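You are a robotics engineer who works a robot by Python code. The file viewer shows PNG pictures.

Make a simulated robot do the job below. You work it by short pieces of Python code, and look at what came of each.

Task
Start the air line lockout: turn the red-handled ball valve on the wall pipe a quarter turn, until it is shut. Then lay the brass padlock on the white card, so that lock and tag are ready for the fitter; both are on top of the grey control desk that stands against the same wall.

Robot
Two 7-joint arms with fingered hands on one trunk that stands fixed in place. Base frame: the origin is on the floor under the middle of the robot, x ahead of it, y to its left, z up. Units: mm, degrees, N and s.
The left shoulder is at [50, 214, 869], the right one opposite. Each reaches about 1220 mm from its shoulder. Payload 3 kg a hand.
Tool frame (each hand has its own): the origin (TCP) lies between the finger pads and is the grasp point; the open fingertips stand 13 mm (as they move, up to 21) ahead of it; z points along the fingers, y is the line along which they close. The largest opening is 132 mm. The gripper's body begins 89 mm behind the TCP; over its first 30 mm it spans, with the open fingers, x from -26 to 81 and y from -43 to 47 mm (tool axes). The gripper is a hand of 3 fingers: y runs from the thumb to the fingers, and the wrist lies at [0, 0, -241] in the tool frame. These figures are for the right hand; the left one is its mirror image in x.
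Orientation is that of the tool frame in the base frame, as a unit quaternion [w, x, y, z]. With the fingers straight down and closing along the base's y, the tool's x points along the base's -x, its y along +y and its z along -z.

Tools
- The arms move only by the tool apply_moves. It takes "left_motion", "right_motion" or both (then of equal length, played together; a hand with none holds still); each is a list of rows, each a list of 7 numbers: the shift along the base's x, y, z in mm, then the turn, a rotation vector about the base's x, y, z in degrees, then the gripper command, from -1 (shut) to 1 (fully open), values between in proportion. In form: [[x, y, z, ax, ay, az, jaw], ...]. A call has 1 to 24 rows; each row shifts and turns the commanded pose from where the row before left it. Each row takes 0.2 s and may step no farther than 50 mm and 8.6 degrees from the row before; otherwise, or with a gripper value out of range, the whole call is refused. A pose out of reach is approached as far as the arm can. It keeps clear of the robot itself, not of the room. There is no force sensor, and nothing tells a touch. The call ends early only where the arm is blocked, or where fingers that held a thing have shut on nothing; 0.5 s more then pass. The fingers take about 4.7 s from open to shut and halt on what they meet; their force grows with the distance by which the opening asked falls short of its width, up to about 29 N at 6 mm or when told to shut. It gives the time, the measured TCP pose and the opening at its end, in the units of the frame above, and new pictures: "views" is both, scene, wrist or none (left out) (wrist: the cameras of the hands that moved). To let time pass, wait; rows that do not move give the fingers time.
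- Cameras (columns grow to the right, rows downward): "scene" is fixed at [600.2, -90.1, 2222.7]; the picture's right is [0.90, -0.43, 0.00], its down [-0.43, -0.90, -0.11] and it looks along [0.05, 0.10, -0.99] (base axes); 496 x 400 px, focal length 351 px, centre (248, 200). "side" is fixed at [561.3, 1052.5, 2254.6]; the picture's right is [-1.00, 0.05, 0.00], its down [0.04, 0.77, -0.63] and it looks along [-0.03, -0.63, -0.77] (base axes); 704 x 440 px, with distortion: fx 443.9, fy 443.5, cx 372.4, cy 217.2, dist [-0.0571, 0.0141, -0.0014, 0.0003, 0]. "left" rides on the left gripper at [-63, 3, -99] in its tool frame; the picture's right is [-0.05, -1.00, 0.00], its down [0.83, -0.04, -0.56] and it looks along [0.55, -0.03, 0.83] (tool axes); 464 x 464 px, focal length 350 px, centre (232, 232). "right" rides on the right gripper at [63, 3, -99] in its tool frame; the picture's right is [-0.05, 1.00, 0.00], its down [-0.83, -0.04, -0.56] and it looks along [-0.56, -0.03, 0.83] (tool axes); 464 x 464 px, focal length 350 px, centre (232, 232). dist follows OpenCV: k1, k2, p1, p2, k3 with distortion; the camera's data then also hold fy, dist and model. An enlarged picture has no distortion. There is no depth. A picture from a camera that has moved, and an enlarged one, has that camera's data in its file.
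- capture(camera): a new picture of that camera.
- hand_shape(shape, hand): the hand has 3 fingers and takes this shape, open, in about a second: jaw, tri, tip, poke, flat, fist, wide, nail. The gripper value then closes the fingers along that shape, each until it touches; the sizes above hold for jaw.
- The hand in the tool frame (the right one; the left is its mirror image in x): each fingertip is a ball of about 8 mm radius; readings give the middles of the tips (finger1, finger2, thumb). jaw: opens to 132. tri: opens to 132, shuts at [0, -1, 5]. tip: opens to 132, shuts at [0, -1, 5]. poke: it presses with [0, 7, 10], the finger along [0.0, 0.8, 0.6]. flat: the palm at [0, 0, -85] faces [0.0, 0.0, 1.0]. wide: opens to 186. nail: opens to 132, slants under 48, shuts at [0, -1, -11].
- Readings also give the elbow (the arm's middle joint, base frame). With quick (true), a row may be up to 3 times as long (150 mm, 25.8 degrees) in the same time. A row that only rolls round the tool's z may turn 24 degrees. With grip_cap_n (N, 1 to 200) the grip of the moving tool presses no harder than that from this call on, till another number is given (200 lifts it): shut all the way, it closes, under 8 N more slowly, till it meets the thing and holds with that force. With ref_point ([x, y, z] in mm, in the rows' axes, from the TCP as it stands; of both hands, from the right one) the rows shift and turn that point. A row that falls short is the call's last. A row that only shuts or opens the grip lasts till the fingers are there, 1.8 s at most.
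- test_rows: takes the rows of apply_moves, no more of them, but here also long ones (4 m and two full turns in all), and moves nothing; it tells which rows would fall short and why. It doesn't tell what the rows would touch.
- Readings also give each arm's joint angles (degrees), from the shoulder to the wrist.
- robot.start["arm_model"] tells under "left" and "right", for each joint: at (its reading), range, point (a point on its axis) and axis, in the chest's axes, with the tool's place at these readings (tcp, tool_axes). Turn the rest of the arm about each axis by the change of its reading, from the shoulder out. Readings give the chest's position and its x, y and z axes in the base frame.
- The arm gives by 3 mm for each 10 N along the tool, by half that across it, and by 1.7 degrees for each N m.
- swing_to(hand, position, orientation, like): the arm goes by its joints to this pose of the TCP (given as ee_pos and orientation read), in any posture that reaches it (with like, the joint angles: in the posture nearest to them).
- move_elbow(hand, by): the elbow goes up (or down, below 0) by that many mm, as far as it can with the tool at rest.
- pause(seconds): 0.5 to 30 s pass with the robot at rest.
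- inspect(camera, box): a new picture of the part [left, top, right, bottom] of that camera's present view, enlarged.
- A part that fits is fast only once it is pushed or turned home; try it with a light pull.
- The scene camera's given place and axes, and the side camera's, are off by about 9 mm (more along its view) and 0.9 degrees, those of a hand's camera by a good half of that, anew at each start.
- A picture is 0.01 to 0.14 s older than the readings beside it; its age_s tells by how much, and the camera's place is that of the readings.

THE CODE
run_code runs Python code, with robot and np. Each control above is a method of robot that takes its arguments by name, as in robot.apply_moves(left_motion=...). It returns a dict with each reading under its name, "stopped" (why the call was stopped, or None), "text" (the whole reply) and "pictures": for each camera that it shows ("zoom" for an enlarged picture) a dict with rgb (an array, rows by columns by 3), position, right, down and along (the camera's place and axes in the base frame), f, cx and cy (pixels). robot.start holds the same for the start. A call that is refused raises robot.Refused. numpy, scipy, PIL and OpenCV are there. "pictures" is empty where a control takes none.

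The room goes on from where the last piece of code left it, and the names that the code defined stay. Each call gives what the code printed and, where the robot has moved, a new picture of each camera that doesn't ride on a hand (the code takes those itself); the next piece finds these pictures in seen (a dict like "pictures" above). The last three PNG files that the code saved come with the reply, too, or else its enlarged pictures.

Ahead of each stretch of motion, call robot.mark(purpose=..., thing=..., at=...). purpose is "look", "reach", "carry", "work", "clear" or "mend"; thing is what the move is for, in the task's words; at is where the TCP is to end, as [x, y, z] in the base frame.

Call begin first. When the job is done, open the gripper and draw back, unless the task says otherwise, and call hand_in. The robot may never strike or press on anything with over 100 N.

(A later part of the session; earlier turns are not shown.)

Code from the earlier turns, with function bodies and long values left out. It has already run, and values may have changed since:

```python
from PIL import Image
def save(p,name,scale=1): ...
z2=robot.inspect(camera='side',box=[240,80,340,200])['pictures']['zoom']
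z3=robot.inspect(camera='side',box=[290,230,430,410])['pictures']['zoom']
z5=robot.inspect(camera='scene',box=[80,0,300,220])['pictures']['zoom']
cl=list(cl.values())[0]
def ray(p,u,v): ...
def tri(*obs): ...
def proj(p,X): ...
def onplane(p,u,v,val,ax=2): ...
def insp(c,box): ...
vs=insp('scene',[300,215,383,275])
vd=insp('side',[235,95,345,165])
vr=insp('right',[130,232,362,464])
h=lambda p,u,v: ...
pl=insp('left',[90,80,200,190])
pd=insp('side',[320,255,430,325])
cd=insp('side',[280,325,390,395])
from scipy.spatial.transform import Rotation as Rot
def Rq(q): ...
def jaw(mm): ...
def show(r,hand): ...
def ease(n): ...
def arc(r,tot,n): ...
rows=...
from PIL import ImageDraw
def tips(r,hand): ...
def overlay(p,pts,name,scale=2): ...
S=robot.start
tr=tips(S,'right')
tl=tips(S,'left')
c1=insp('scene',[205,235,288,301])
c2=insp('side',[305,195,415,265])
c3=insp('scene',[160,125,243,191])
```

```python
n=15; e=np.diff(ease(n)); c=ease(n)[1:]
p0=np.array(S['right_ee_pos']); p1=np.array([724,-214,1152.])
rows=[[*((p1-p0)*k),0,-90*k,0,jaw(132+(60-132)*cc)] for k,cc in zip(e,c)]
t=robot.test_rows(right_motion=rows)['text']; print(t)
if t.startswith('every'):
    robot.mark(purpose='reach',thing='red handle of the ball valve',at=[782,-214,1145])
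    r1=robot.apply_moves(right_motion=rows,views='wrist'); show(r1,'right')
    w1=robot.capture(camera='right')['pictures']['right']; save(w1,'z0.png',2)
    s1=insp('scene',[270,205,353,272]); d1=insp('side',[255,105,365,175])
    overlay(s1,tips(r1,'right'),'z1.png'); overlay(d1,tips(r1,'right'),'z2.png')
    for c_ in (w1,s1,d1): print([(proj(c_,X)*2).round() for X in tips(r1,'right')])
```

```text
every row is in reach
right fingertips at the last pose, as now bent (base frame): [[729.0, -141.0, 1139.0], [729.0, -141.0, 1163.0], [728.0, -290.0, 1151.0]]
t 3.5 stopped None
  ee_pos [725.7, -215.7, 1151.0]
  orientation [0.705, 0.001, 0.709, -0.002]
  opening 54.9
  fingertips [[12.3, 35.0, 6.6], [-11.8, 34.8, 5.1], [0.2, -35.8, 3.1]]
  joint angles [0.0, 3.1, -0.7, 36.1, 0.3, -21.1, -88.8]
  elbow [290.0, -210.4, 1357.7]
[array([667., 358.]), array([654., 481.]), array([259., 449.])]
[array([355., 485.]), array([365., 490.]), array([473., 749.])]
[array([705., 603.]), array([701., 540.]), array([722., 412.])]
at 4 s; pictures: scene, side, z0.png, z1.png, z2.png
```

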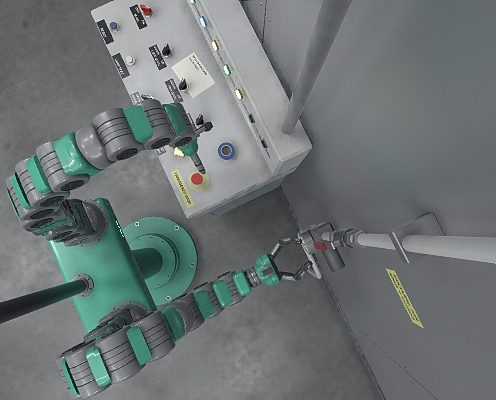

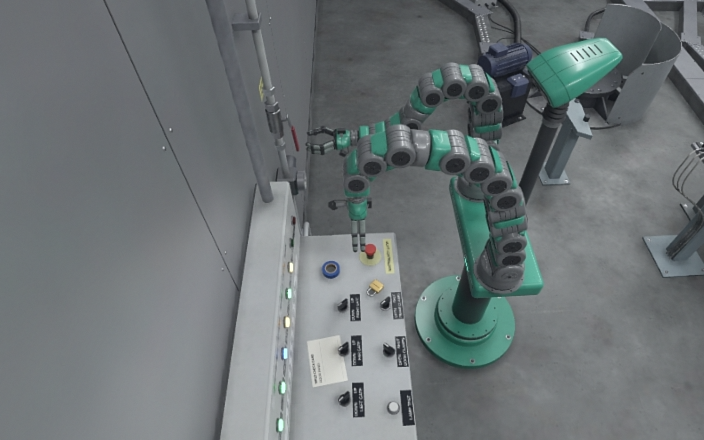

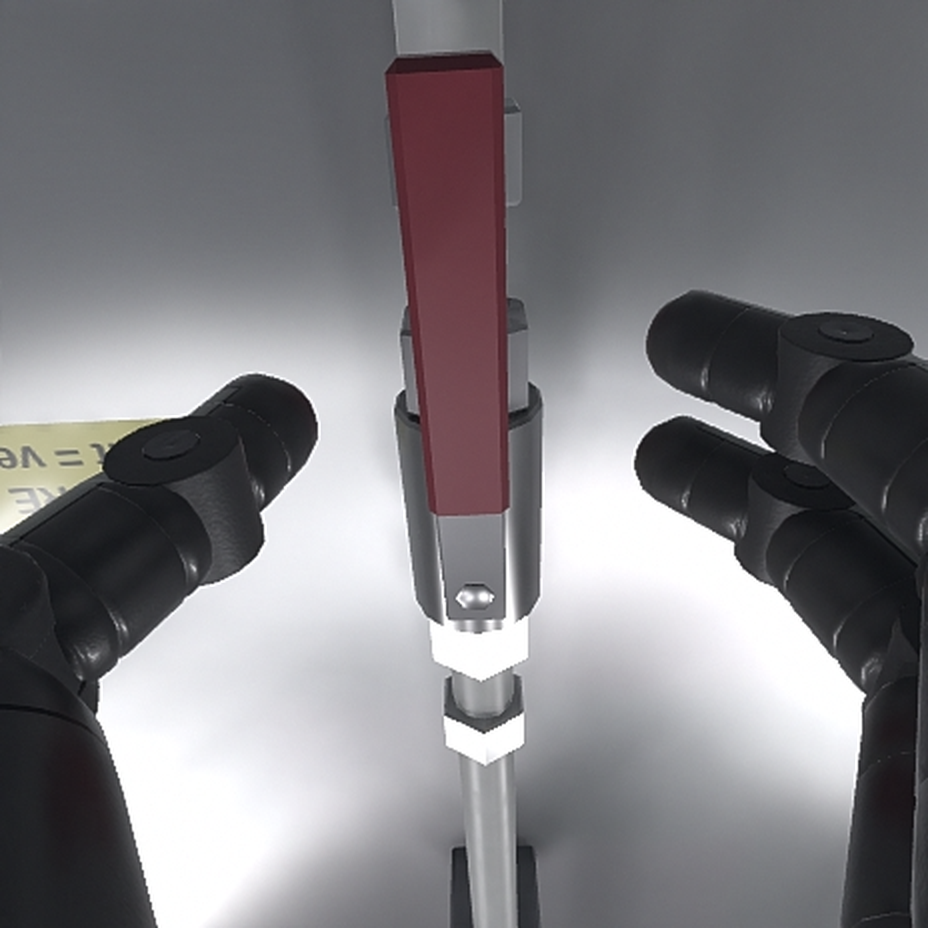

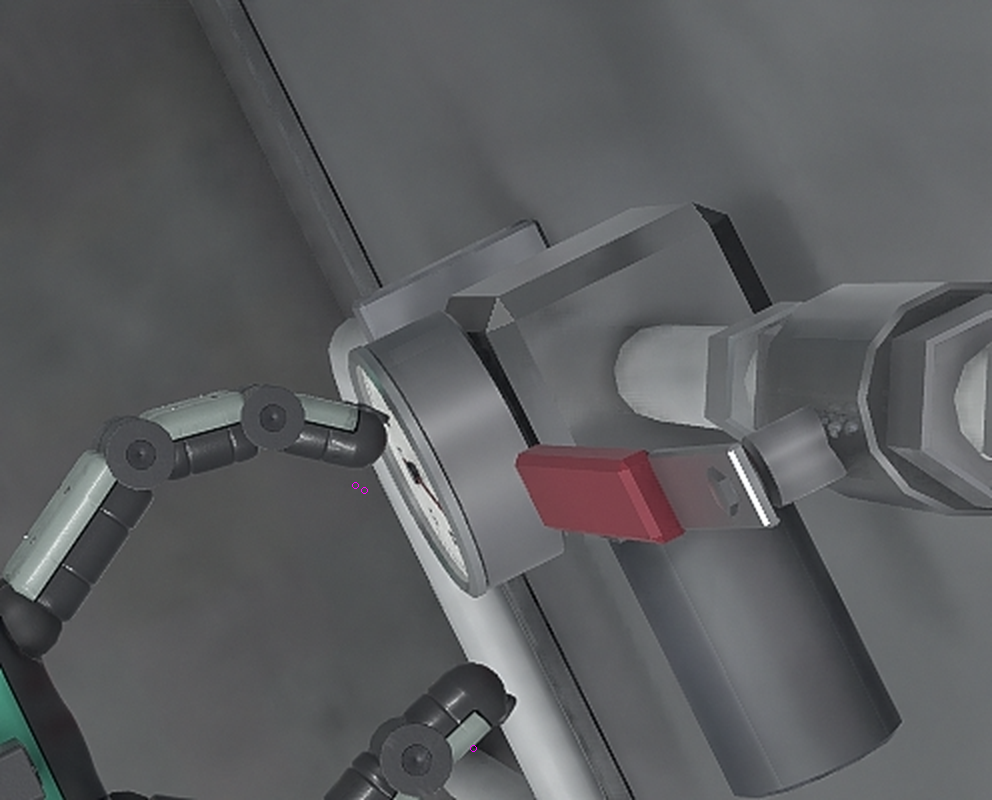

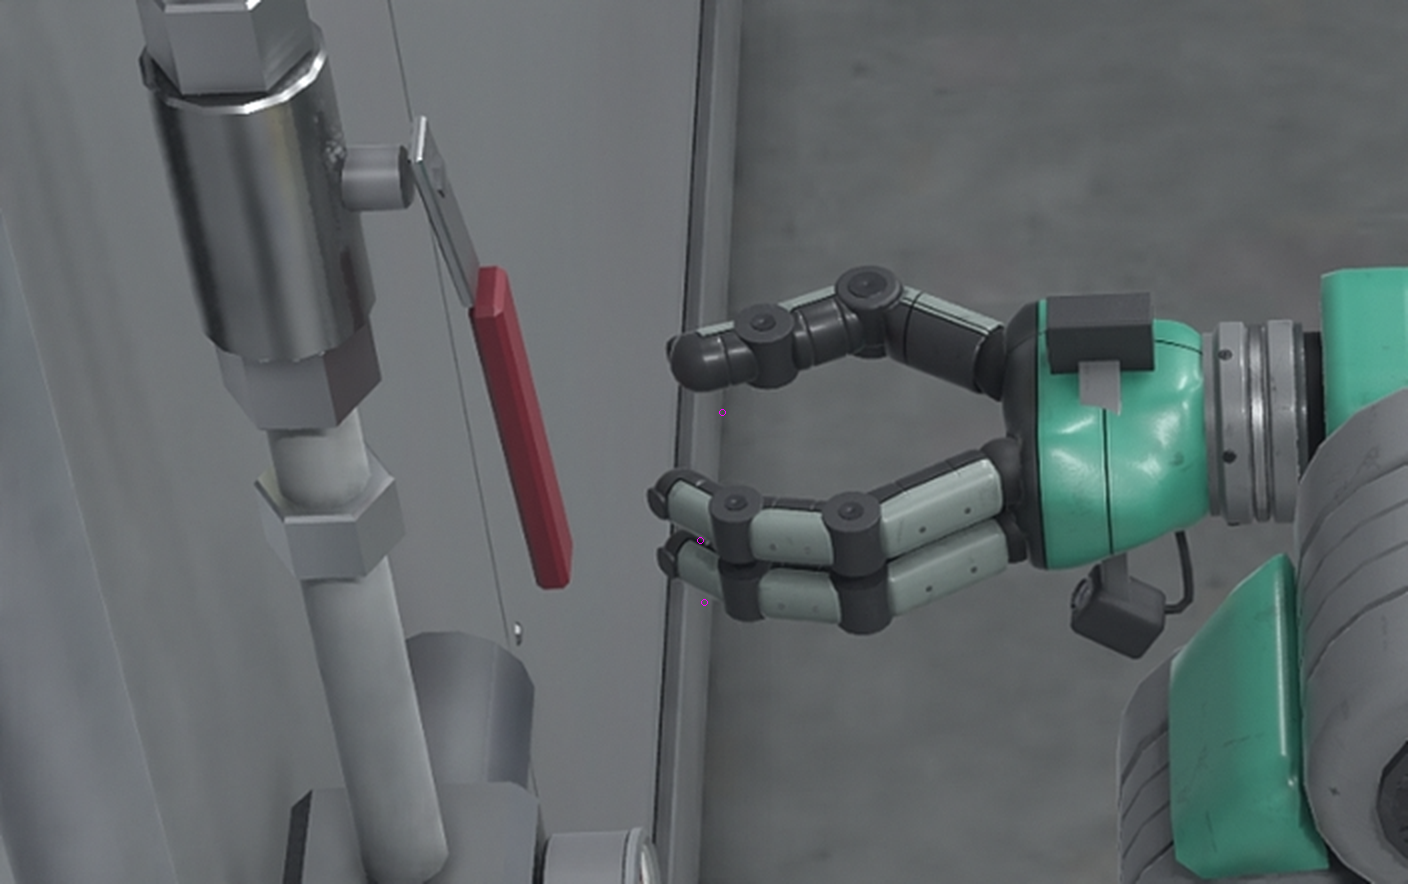

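```python
from scipy.optimize import least_squares
cams=['scene','side','left','right']
obs=[]  # name, cam, pic, u, v, sigma_px
known={}
def add(name,*L):
    for cam,p,u,v,sc,sg in L: obs.append((name,cam,p,u/sc,v/sc,sg))
T1=tips(r1,'right')
known.update(f1=T1[0],f2=T1[1],th=T1[2],lf1=tl[0],lf2=tl[1],lth=tl[2],rf1=tr[0],rf2=tr[1])
add('f1',('right',w1,691,337,2,4),('side',d1,686,557,2,3))
add('f2',('right',w1,676,457,2,4),('side',d1,680,497,2,2),('scene',s1,360,437,2,2))
add('th',('right',w1,272,422,2,4),('side',d1,701,362,2,2),('scene',s1,473,694,2,2))
add('lf1',('side',c2,644,688,2,3));add('lf2',('side',c2,741,685,2,3));add('lth',('scene',c3,515,563,2,3))
add('rf1',('scene',c1,394,250,2,3));add('rf2',('scene',c1,479,208,2,3))
add('tip',('scene',vs,172,413,2,1.5),('side',vd,823,690,2,2),('right',vr,447,707,2,1.5),('right',w1,445,70,2,1.5))
add('redtop',('scene',vs,287,418,2,1.5),('side',vd,757,420,2,2),('right',w1,472,514,2,1.5))
add('stem',('scene',vs,362,414,2,1.5),('side',vd,694,307,2,2),('right',w1,475,599,2,1))
add('gauge',('scene',vs,55,393,2,1.5),('right',vr,431,146,2,1),('side',z2,410,372,1,2))
add('estop',('scene',c3,440,648,2,1),('side',c2,834,672,2,1),('left',cl,435,213,1.5,1))
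add('D1',('scene',c3,126,568,2,1),('side',pd,946,229,2,1),('left',cl,307,297,1.5,1))
add('D2',('scene',c3,214,529,2,1),('side',pd,838,234,2,1),('left',cl,305,258,1.5,1))
add('D3',('scene',z5,512,744,2,1),('side',c2,993,555,2,1),('left',cl,521,266,1.5,1))
add('D4',('scene',z5,487,757,2,1),('side',c2,1094,550,2,1),('left',cl,514,303,1.5,1))
add('D5',('side',pd,387,493,2,1),('left',cl,171,37,1.5,1),('scene',c3,483,139,2,1))
add('D6',('side',pd,513,488,2,1),('left',cl,178,103,1.5,1))
add('D7',('side',pd,904,470,2,1),('left',pl,361,839,2,1),('scene',c3,76,330,2,1))
add('D8',('side',pd,935,809,2,1),('left',cl,55,264,1.5,1))
for i,(a,b) in enumerate(zip([(360,205),(765,127),(862,691),(430,782)],[(589,301),(506,356),(428,244),(510,191)])):
    add(f'Dcard{i}',('side',cd,*a,2,1),('scene',z5,*b,2,0.7))
add('lockS',('side',pd,751,409,2,1),('left',pl,399,568,2,1.5),('scene',c3,204,299,2,1.5))
add('lockE',('side',pd,686,362,2,1),('left',pl,529,429,2,1.5))
def corr(p,x):
    B=np.array([p['right'],p['down'],p['along']],float).T
    B2=B@Rot.from_rotvec(np.radians(x[3:])).as_matrix()
    q=dict(p);q['position']=np.array(p['position'])+B@x[:3];q['right'],q['down'],q['along']=B2.T
    return q
def bundle():
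    names=sorted({o[0] for o in obs}-set(known))
    X0=[tri(*[(o[2],o[3],o[4]) for o in obs if o[0]==nm])[0] for nm in names]
    x0=np.r_[np.zeros(24),950,np.ravel(X0)]
    pri=np.r_[[6,6,10,.6,.6,.6]*2,[3.5,3.5,5,.35,.35,.35]*2]
    def res(x):
        P=dict(zip(names,x[25:].reshape(-1,3)));P.update(known)
        r=list(x[:24]/pri)
        for nm,cam,p,u,v,sg in obs:
            i=cams.index(cam);r+=list((proj(corr(p,x[6*i:6*i+6]),P[nm])-[u,v])/sg)
        r+=[(P[nm][2]-x[24])/0.5 for nm in names if nm[0]=='D']
        return np.array(r)
    s=least_squares(res,x0,loss='soft_l1')
    sd=np.sqrt(np.diag(np.linalg.inv(s.jac.T@s.jac)))
    C={c:s.x[6*i:6*i+6] for i,c in enumerate(cams)}
    P=dict(zip(names,s.x[25:].reshape(-1,3)))
    for c in C: print(c,C[c].round(2))
    print('desk',s.x[24].round(1),sd[24].round(1))
    for i,nm in enumerate(names): print(nm,P[nm].round(1),sd[25+3*i:28+3*i].round(1))
    rr=res(s.x)[24:24+2*len(obs)].reshape(-1,2)
    print([(o[0],o[1],r.round(1)) for o,r in zip(obs,rr) if abs(r).max()>1.3])
    return C,P,s.x[24]
C,P,zd=bundle()
```

```text
scene [ 1.08 -5.26  8.96 -1.04  0.08  0.3 ]
side [ 0.76 -2.96  0.18 -0.56  0.15  0.08]
left [ 2.36  1.5   0.49  0.02 -0.05  0.37]
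right [-3.04  3.36  2.62  0.05  0.2   0.07]
desk 922.1 2.0
D1 [439.5 235.9 922.2] [1.3 1.6 2.1]
D2 [469.6 235.8 922.1] [1.3 1.6 2.1]
D3 [469.5  86.3 922.2] [1.2 1.6 2.1]
D4 [439.8  85.6 922.1] [1.3 1.7 2.1]
D5 [597.4 311.1 922.2] [1.3 1.5 2. ]
D6 [563.5 311.4 922.2] [1.3 1.6 2.1]
D7 [457.2 311.1 922. ] [1.3 1.6 2.1]
D8 [456.9 410.7 922.1] [1.5 1.8 2.1]
Dcard0 [736.4 473.1 922.2] [1.7 1.8 2.1]
Dcard1 [632.7 457.3 922.2] [1.5 1.8 2.1]
Dcard2 [610.  602.9 922.2] [1.7 2.1 2.1]
Dcard3 [713.6 619.  922.1] [1.9 2.1 2.1]
estop [520.5 160.8 972.6] [1.1 1.3 1.9]
gauge [ 768.9 -218.8  930.5] [1.4 1.2 2.8]
lockE [514.7 283.  936.6] [1.2 1.5 2.1]
lockS [498.2 298.7 937. ] [1.3 1.6 2.1]
redtop [ 779.5 -218.6 1209.5] [1.  0.8 1.3]
stem [ 788.8 -219.4 1250.8] [0.9 0.8 1.4]
tip [ 772.3 -219.  1101.5] [0.9 0.7 1. ]
[('th', 'side', array([0.3, 1.3])), ('lth', 'scene', array([-0.1, -1.6])), ('redtop', 'side', array([-1.4, -0.4])), ('estop', 'left', array([0.3, 1.6]))]
at 4 s; pictures: none, as the robot has not moved
```

```python
def line(r,hand,p1,R1,n,j0,j1=None):
    p0=np.array(r[f'{hand}_ee_pos']); R0=Rq(r[f'{hand}_orientation'])
    rv=np.degrees((R1*R0.inv()).as_rotvec()) if R1 is not None else np.zeros(3)
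    c=ease(n); j1=j0 if j1 is None else j1
    return [[*map(float,(np.array(p1)-p0)*k),*map(float,rv*k),float(j0+(j1-j0)*cc)] for k,cc in zip(np.diff(c),c[1:])]
Rlev=Rot.from_rotvec([0,np.pi/2,0])
rows=line(r1,'right',[780,-218.7,1136],Rlev,6,jaw(55),jaw(50))
rows+=[[0,0,0,0,0,0,-1]]
robot.mark(purpose='reach',thing='red handle of the ball valve',at=[780,-219,1136])
r2=robot.apply_moves(right_motion=rows,views='wrist'); show(r2,'right')
w2=robot.capture(camera='right')['pictures']['right']; save(w2,'z0.png',2)
s2=insp('scene',[290,210,373,277]); d2=insp('side',[245,100,355,170]); save(s2,'z1.png',2); save(d2,'z2.png',2)
```

```text
t 7.5 stopped None
  ee_pos [778.4, -218.4, 1136.6]
  orientation [0.708, -0.001, 0.706, 0.004]
  opening 19.3
  fingertips [[11.5, 14.4, 5.0], [-11.6, 14.8, 5.1], [-0.3, -18.2, 3.4]]
  joint angles [1.1, 5.9, -1.1, 33.6, -0.9, -20.8, -87.3]
  elbow [341.6, -211.0, 1337.7]
at 7 s; pictures: scene, side, z0.png, z1.png, z2.png
```

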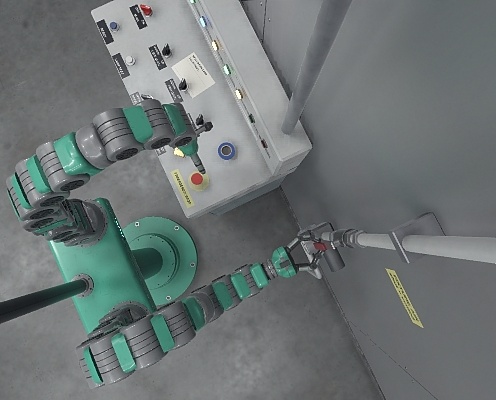

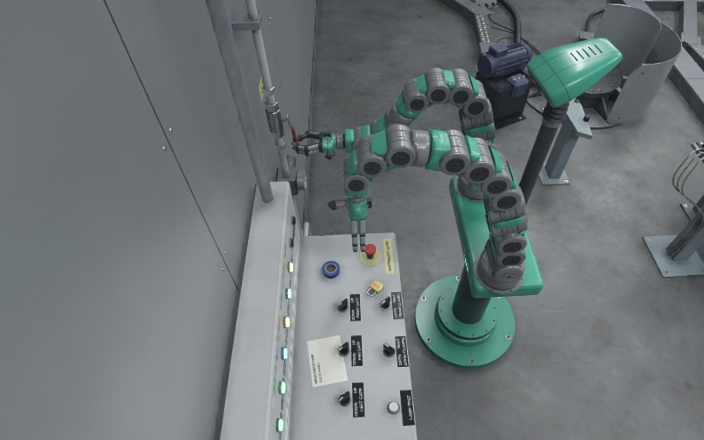

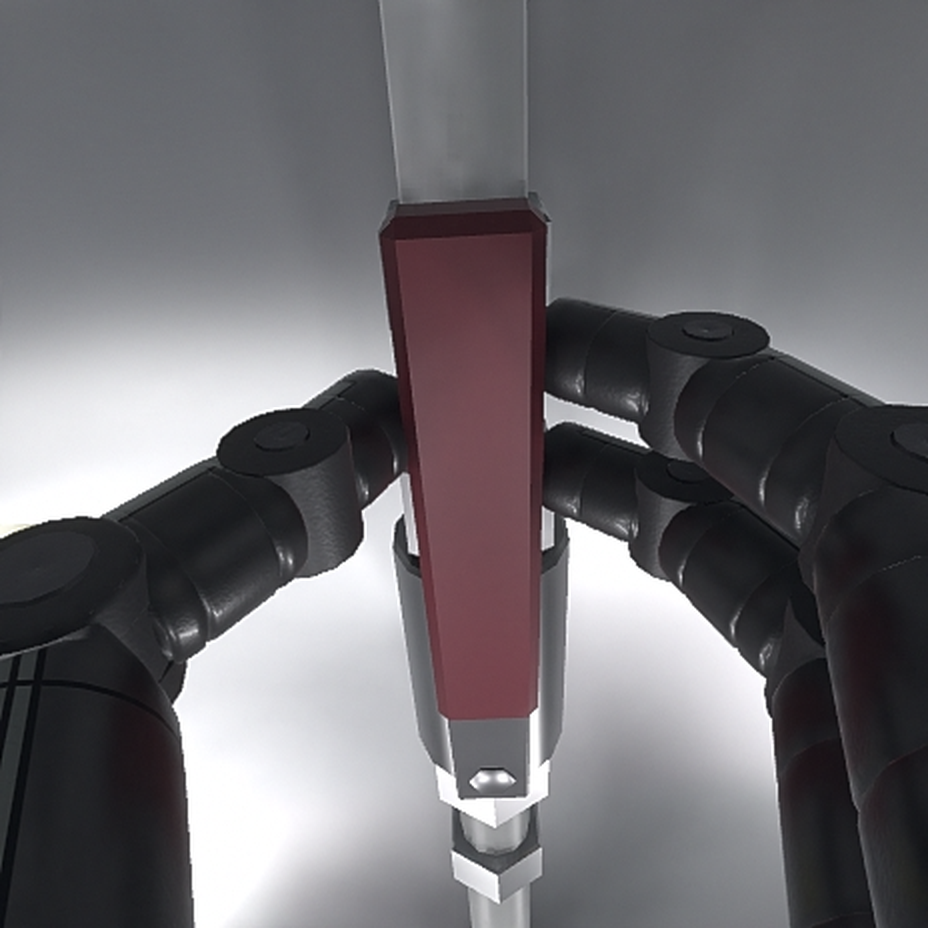

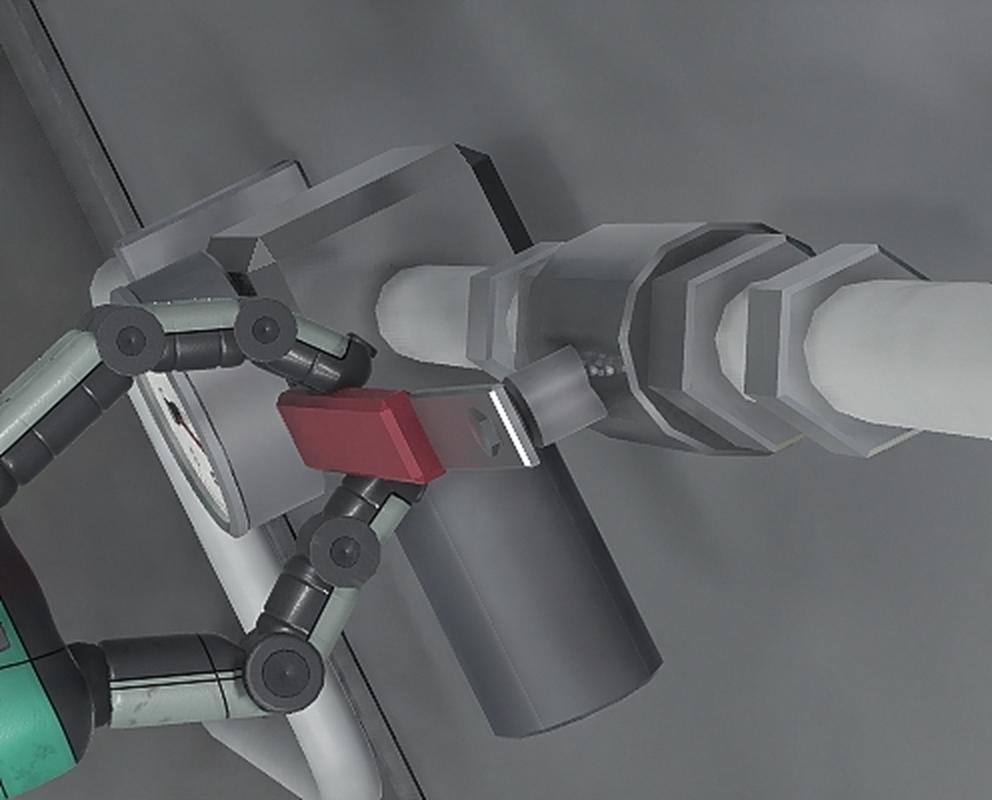

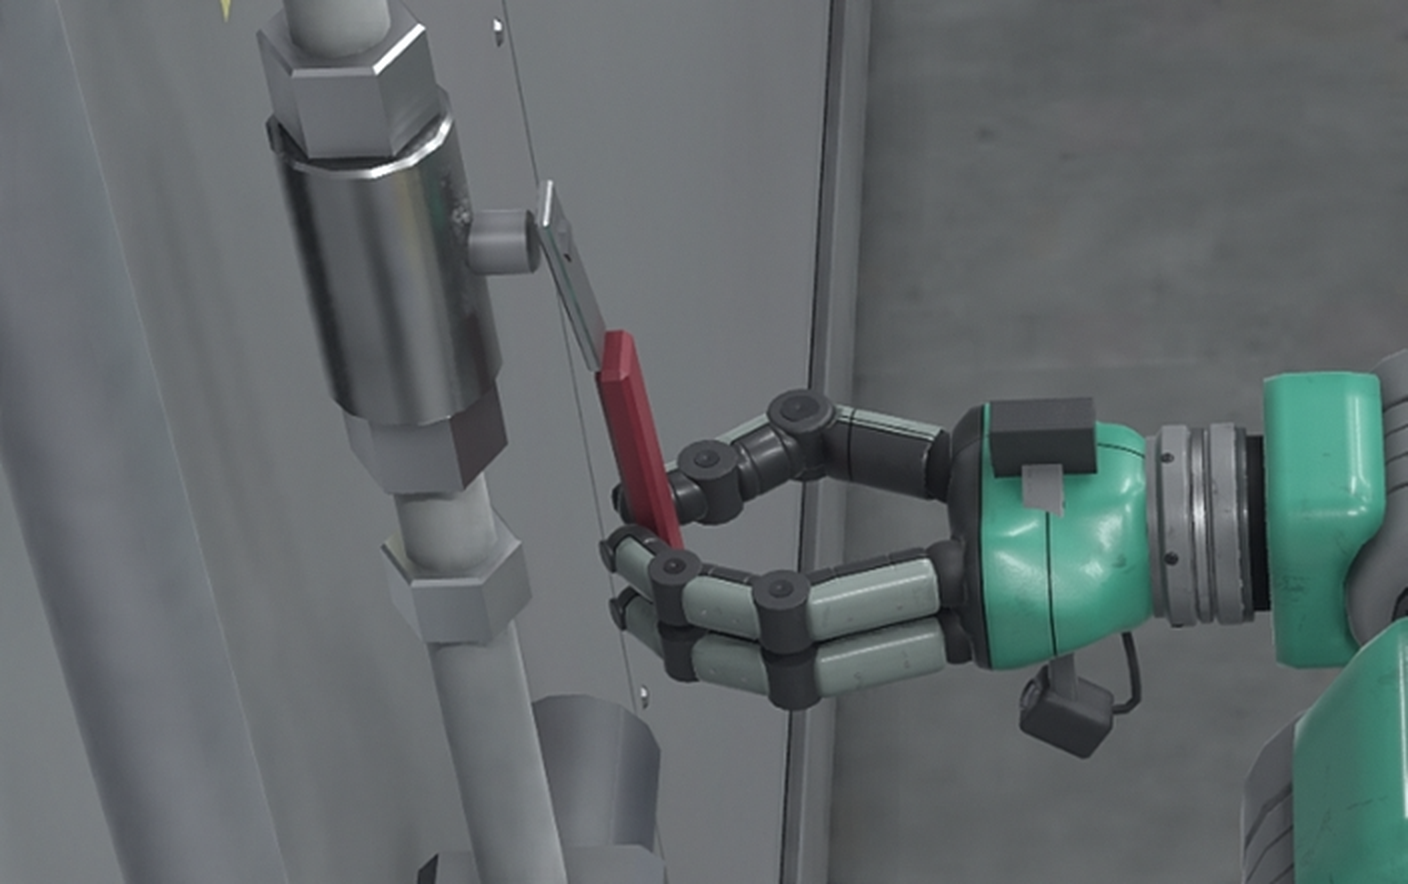

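```python
add('stem',('right',w2,493,780,2,1)); add('tip',('right',w2,464,237,2,1.5)); add('redtop',('right',w2,489,718,2,1.5))
C,P,zd=bundle()
stem=P['stem'].copy()
def refp(r): 
    p=np.array(r['right_ee_pos']); return [0.0,float(stem[1]-p[1]),float(stem[2]-p[2])]
robot.mark(purpose='work',thing='red handle of the ball valve',at=[779,-105,1251])
r3=robot.apply_moves(right_motion=[[0,0,0,a,0,0,-1] for a in (1.5,2,2.5)],ref_point=refp(r2),views='wrist'); show(r3,'right')
w3=robot.capture(camera='right')['pictures']['right']; save(w3,'z0.png',2)
s3=insp('scene',[290,210,373,277]); save(s3,'z1.png',2)
```

```text
scene [ 0.96 -5.84  8.72 -1.07  0.09  0.3 ]
side [ 0.57 -2.4   0.44 -0.53  0.16  0.07]
left [ 2.44  1.53  0.48  0.02 -0.04  0.37]
right [-2.62  2.87  2.82 -0.1   0.11  0.04]
desk 922.2 2.0
D1 [439.5 235.7 922.2] [1.3 1.6 2. ]
D2 [469.6 235.7 922.1] [1.3 1.6 2.1]
D3 [469.5  86.1 922.2] [1.2 1.6 2.1]
D4 [439.8  85.4 922.1] [1.3 1.7 2.1]
D5 [597.3 310.9 922.2] [1.2 1.5 2. ]
D6 [563.5 311.2 922.2] [1.3 1.6 2.1]
D7 [457.2 310.9 922.1] [1.3 1.6 2.1]
D8 [456.9 410.6 922.1] [1.5 1.8 2.1]
Dcard0 [736.4 473.  922.2] [1.7 1.8 2.1]
Dcard1 [632.6 457.1 922.2] [1.5 1.8 2.1]
Dcard2 [610.  602.7 922.2] [1.7 2.1 2.1]
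Dcard3 [713.6 618.9 922.1] [1.9 2.1 2.1]
estop [520.5 160.6 972.7] [1.1 1.3 1.9]
gauge [ 768.9 -219.   931.4] [1.4 1.1 2.7]
lockE [514.6 282.9 936.7] [1.2 1.5 2.1]
lockS [498.2 298.6 937. ] [1.2 1.6 2.1]
redtop [ 779.4 -218.8 1209.7] [0.9 0.8 1.3]
stem [ 789.2 -219.3 1250.5] [0.8 0.7 1.5]
tip [ 772.1 -219.  1101.9] [0.8 0.7 0.9]
[('th', 'side', array([0.3, 1.4])), ('lth', 'scene', array([-0.1, -1.6])), ('redtop', 'side', array([-1.3, -0.6])), ('stem', 'right', array([-0. , -1.3])), ('estop', 'left', array([0.3, 1.6]))]
t 8.4 stopped None
  ee_pos [779.3, -212.7, 1136.2]
  orientation [0.707, 0.038, 0.705, 0.033]
  opening 19.4
  fingertips [[12.1, 8.6, 4.2], [-11.8, 11.9, 3.9], [0.7, -21.3, 5.1]]
  joint angles [-0.7, 5.9, 0.7, 33.6, 0.8, -20.7, -86.0]
  elbow [341.6, -212.9, 1339.8]
at 8 s; pictures: scene, side, z0.png, z1.png
```

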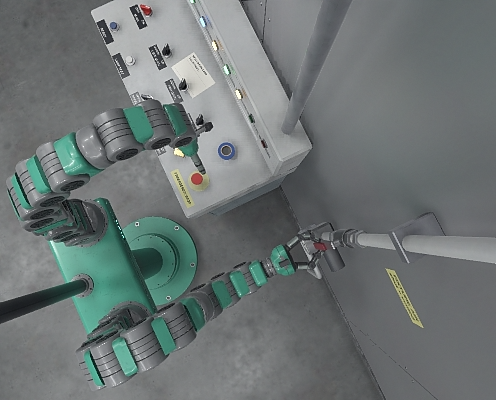

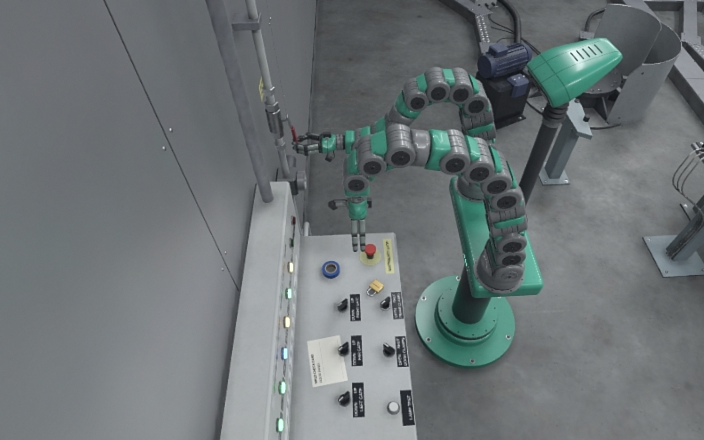

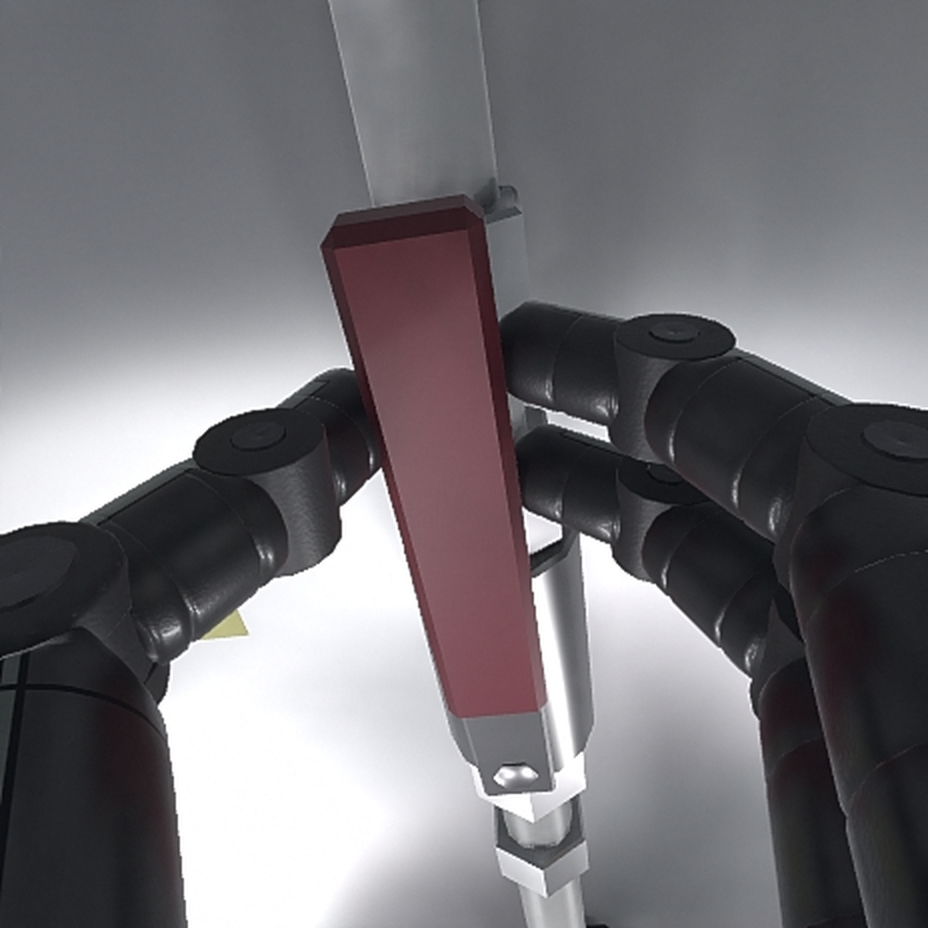

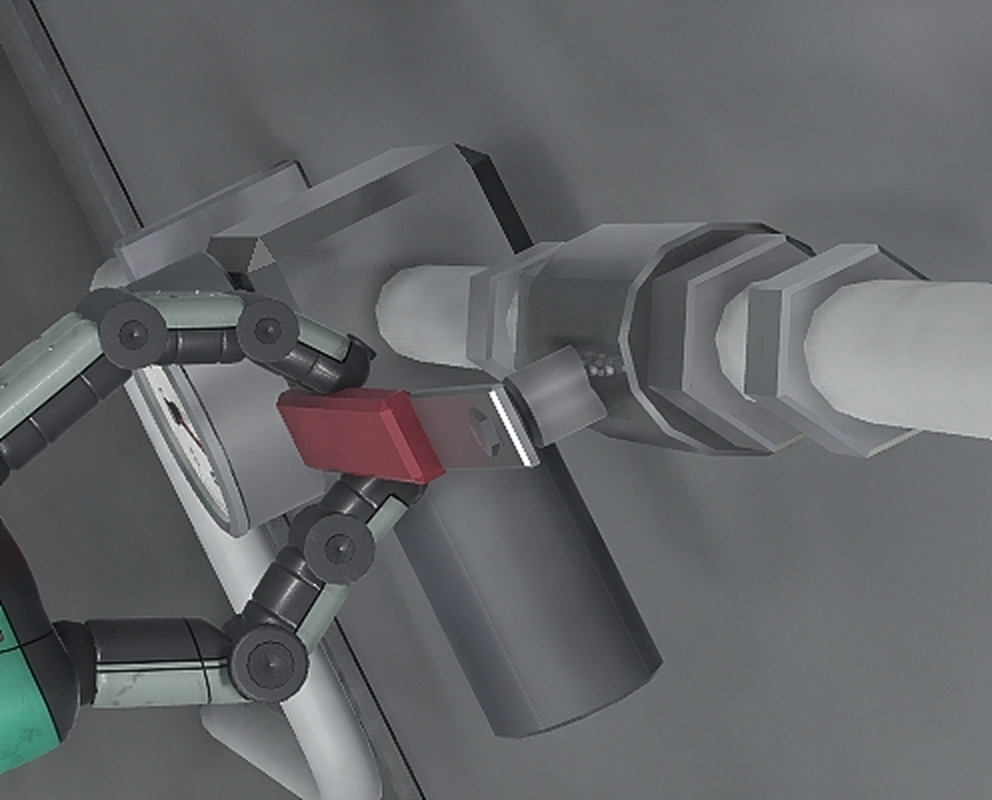

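```python
robot.mark(purpose='work',thing='red handle of the ball valve',at=[779,-334,1251])
r4=robot.apply_moves(right_motion=[[0,-23*k,0,-12*k,0,0,-1] for k in (.25,.3,.25,.2)],views='wrist'); show(r4,'right')
w4=robot.capture(camera='right')['pictures']['right']; save(w4,'z0.png',2)
s4=insp('scene',[290,210,373,277]); save(s4,'z1.png',2)
```

```text
t 9.6 stopped None
  ee_pos [779.8, -225.7, 1137.6]
  orientation [0.708, -0.039, 0.704, -0.03]
  opening 18.8
  fingertips [[12.2, 15.2, 4.9], [-12.1, 14.7, 4.1], [-0.4, -18.4, 3.0]]
  joint angles [2.8, 6.0, -2.9, 33.6, -2.0, -20.9, -89.1]
  elbow [344.4, -207.6, 1337.3]
at 10 s; pictures: scene, side, z0.png, z1.png
```

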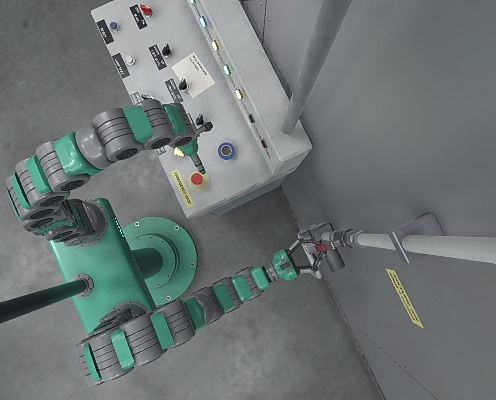

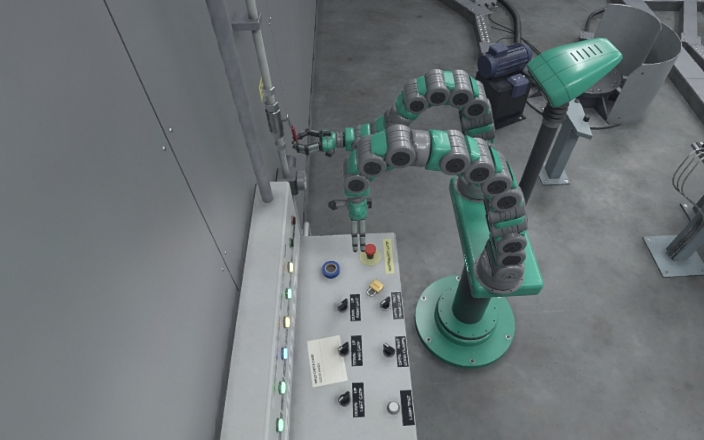

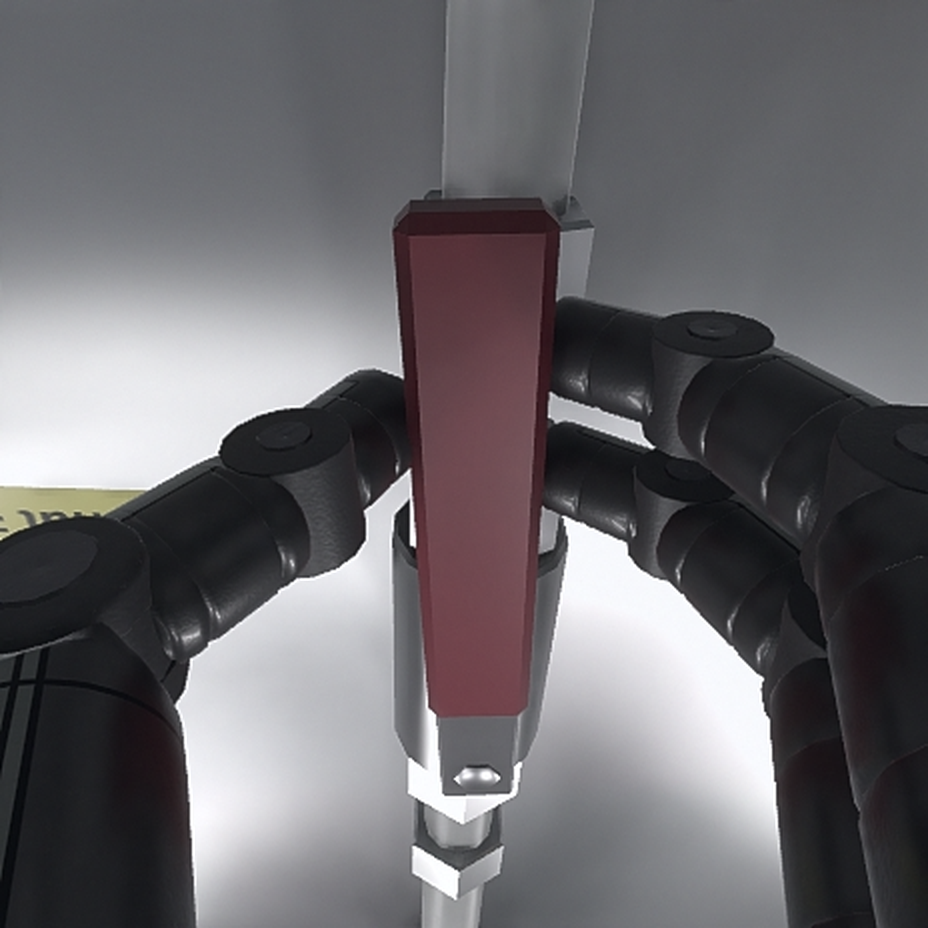

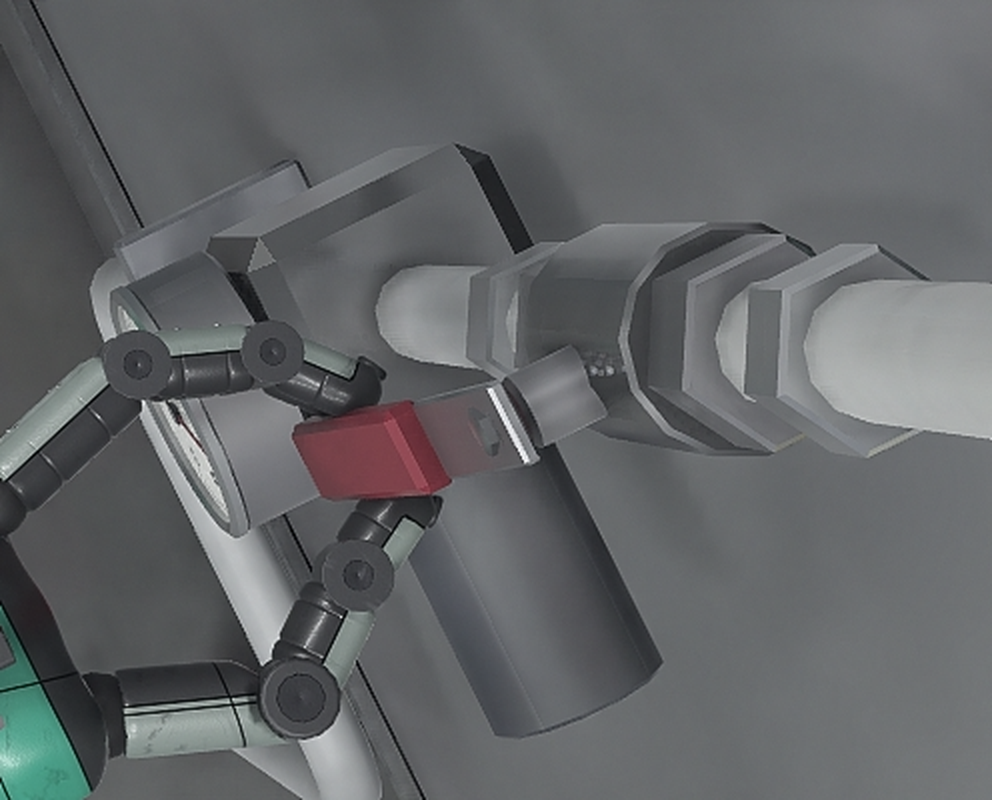

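```python
def arcrows(a0,a1,roll,n,rad=114.3):
    c=ease(n); A=np.radians(a0+(a1-a0)*c)
    y=-rad*np.sin(A); z=-rad*np.cos(A)
    return [[0,float(dy),float(dz),float(-roll*k),0,0,-1] for dy,dz,k in zip(np.diff(y),np.diff(z),np.diff(c))]
rows=arcrows(5.2,92.5,85,22)
t=robot.test_rows(right_motion=rows)['text']; print(t)
if t.startswith('every'):
    r5=robot.apply_moves(right_motion=rows,views='wrist'); show(r5,'right')
    w5=robot.capture(camera='right')['pictures']['right']; save(w5,'z0.png',2)
    s5=insp('scene',[290,220,383,295]); save(s5,'z1.png',2)
    d5=insp('side',[245,80,355,150]); save(d5,'z2.png',2)
```

```text
every row is in reach
right fingertips at the last pose, as now bent (base frame): [[784.0, -345.0, 1241.0], [784.0, -321.0, 1240.0], [782.0, -333.0, 1274.0]]
t 14.5 stopped None
  ee_pos [779.7, -332.9, 1252.8]
  orientation [-0.496, 0.506, -0.498, 0.499]
  opening 18.8
  fingertips [[11.4, 19.3, 6.1], [-12.0, 18.6, 5.6], [-0.5, -12.8, 2.8]]
  joint angles [32.3, 1.9, -28.9, 28.8, -15.5, -19.0, -112.6]
  elbow [327.9, -159.3, 1329.3]
at 14 s; pictures: scene, side, z0.png, z1.png, z2.png
```

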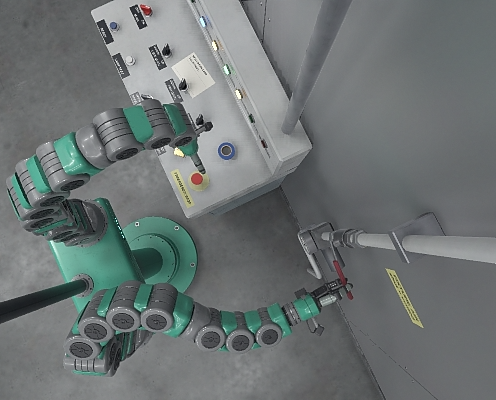

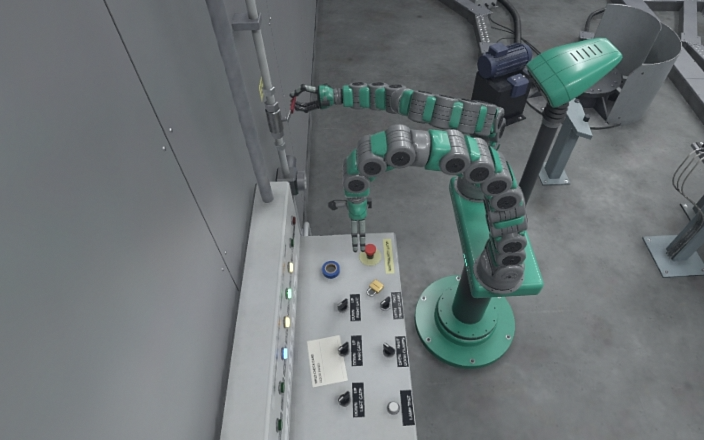

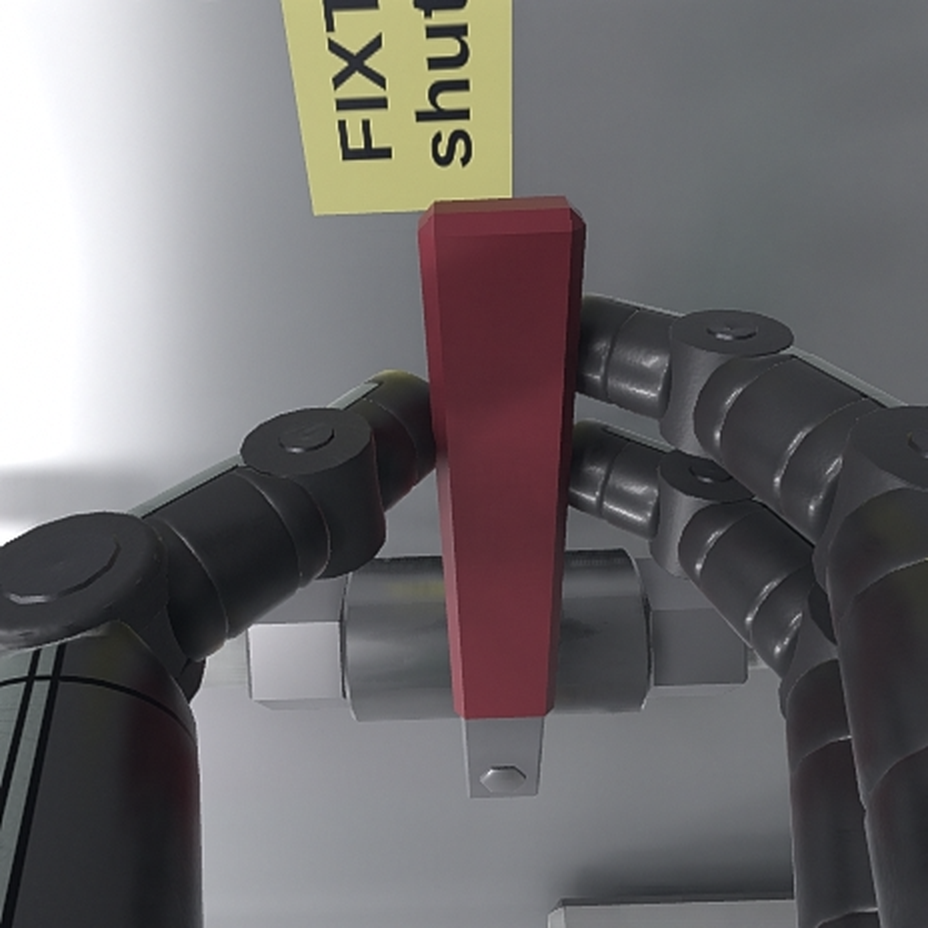

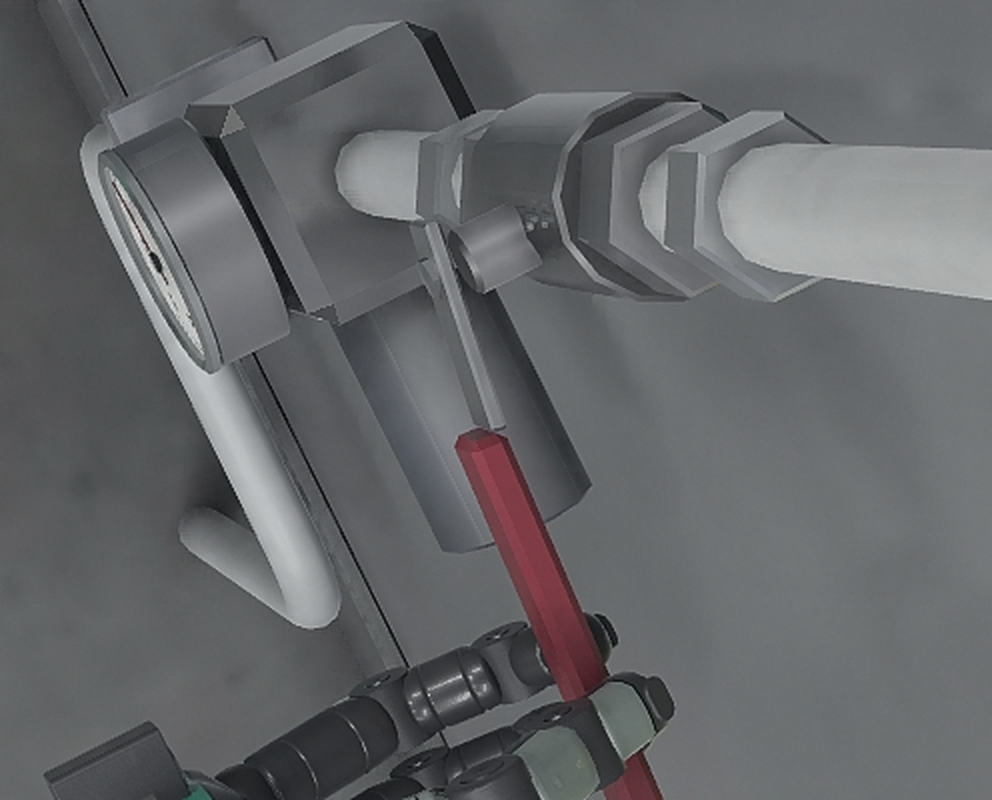

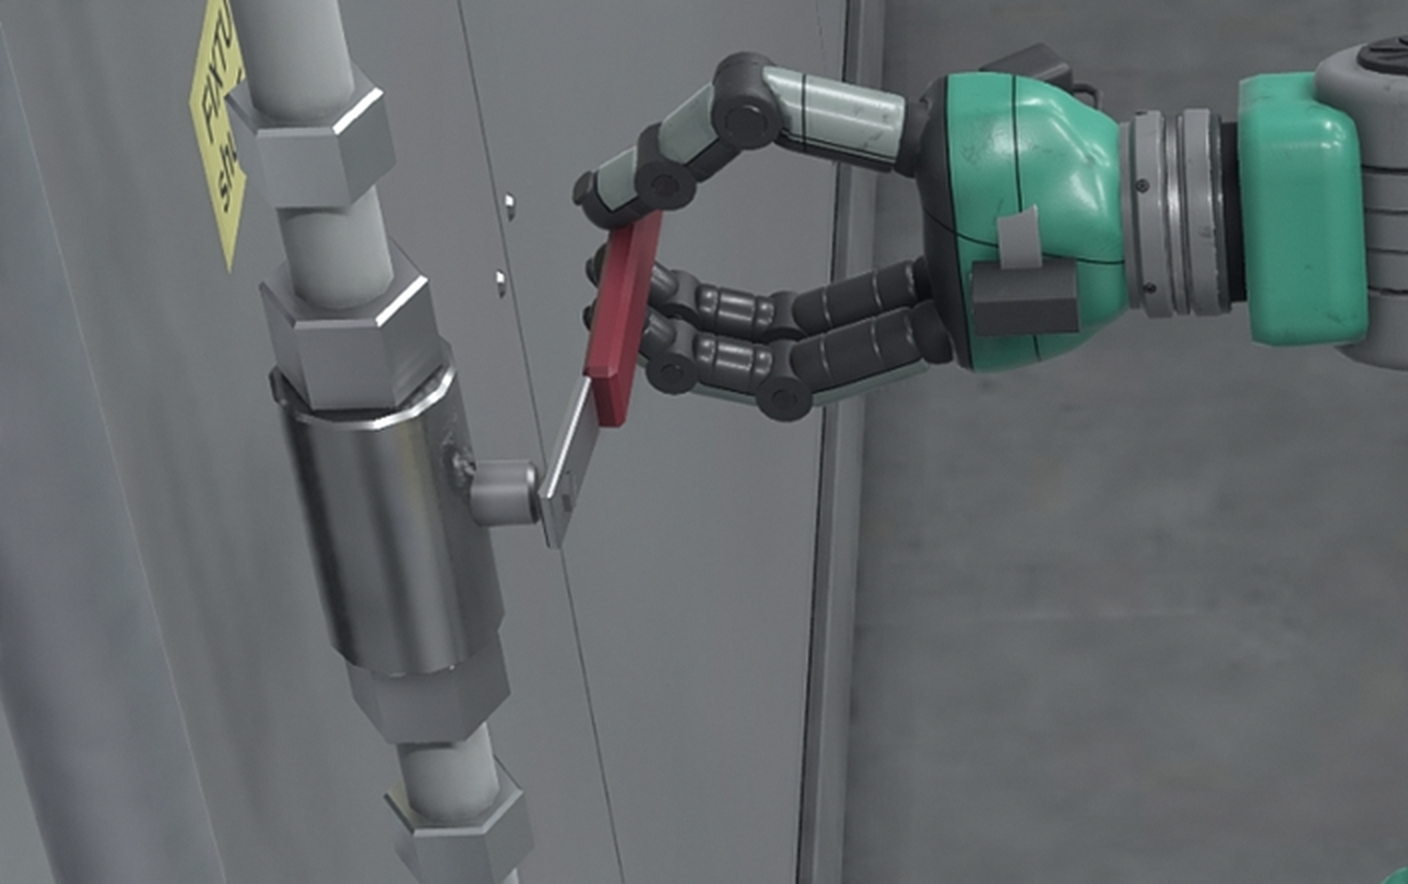

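```python
q=corr(w5,C['right'])
a=onplane(q,502/2,233/2,P['tip'][0],0); b=onplane(q,503/2,778/2,P['stem'][0],0); c_=onplane(q,505/2,717/2,P['redtop'][0],0)
print(a,b,c_,np.degrees(np.arctan2(-(a-b)[1],-(a-b)[2])))
q=corr(w2,C['right'])
a=onplane(q,464/2,237/2,P['tip'][0],0); b=onplane(q,493/2,780/2,P['stem'][0],0)
print(a,b,np.degrees(np.arctan2(-(a-b)[1],-(a-b)[2])))
q=corr(pl,C['left'])
for uv in [(459,272),(712,497),(490,728),(248,512),(175,195)]: print(onplane(q,uv[0]/2,uv[1]/2,936 if uv[0]>200 else 929))
q=corr(pd,C['side'])
for uv in [(626,388),(709,298),(820,380),(738,470),(622,503)]: print(onplane(q,uv[0]/2,uv[1]/2,936 if uv[1]<500 else 929))
print('switch bases',onplane(q,833/2,638/2,924),onplane(q,303/2,662/2,924))
q=corr(cd,C['side']); print(onplane(q,815/2,322/2,924)); print('upstand',onplane(q,212/2,100/2,922),onplane(q,170/2,800/2,922))
q=corr(z3,C['side']); print(onplane(q,314,418,924))
print('switch top',tri((corr(pd,C['side']),785/2,612/2),(corr(cl,C['left']),74/1.5,236/1.5)))
print('lamp',tri((corr(cd,C['side']),97/2,358/2),(corr(z5,C['scene']),541/2,78/2)))
print('upstand top corner',tri((corr(z2,C['side']),349,377),(corr(z5,C['scene']),835/2,586/2)))
```

```text
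[ 772.1 -366.3 1248.3] [ 789.2 -218.3 1248.3] [ 779.4 -257.9 1248.1] 90.0
[ 772.1 -219.1 1102.1] [ 789.2 -219.2 1249.8] -0.038791991034799744
[531.  289.1 936. ]
[507.6 263.2 936. ]
[478.9 290.4 936. ]
[503.6 315.1 936. ]
[535.9 320.4 929. ]
[531.7 289.9 936. ]
[507.6 262.9 936. ]
[479.  290.1 936. ]
[502.9 316.5 936. ]
[534.3 321.  929. ]
switch bases [480.2 361.3 924. ] [620.6 361.1 924. ]
[620.2 510.6 924. ]
upstand [775.9 442.2 922. ] [775.7 619.9 922. ]
[620.6 663.6 924. ]
switch top (array([494.2, 372.1, 960.5]), [0.0, 0.0])
lamp (array([ 764.8,  592. , 1124.7]), [0.5, 0.5])
upstand top corner (array([ 781.2,   51.9, 1209.8]), [2.7, 2.7])
at 14 s; pictures: none, as the robot has not moved
```

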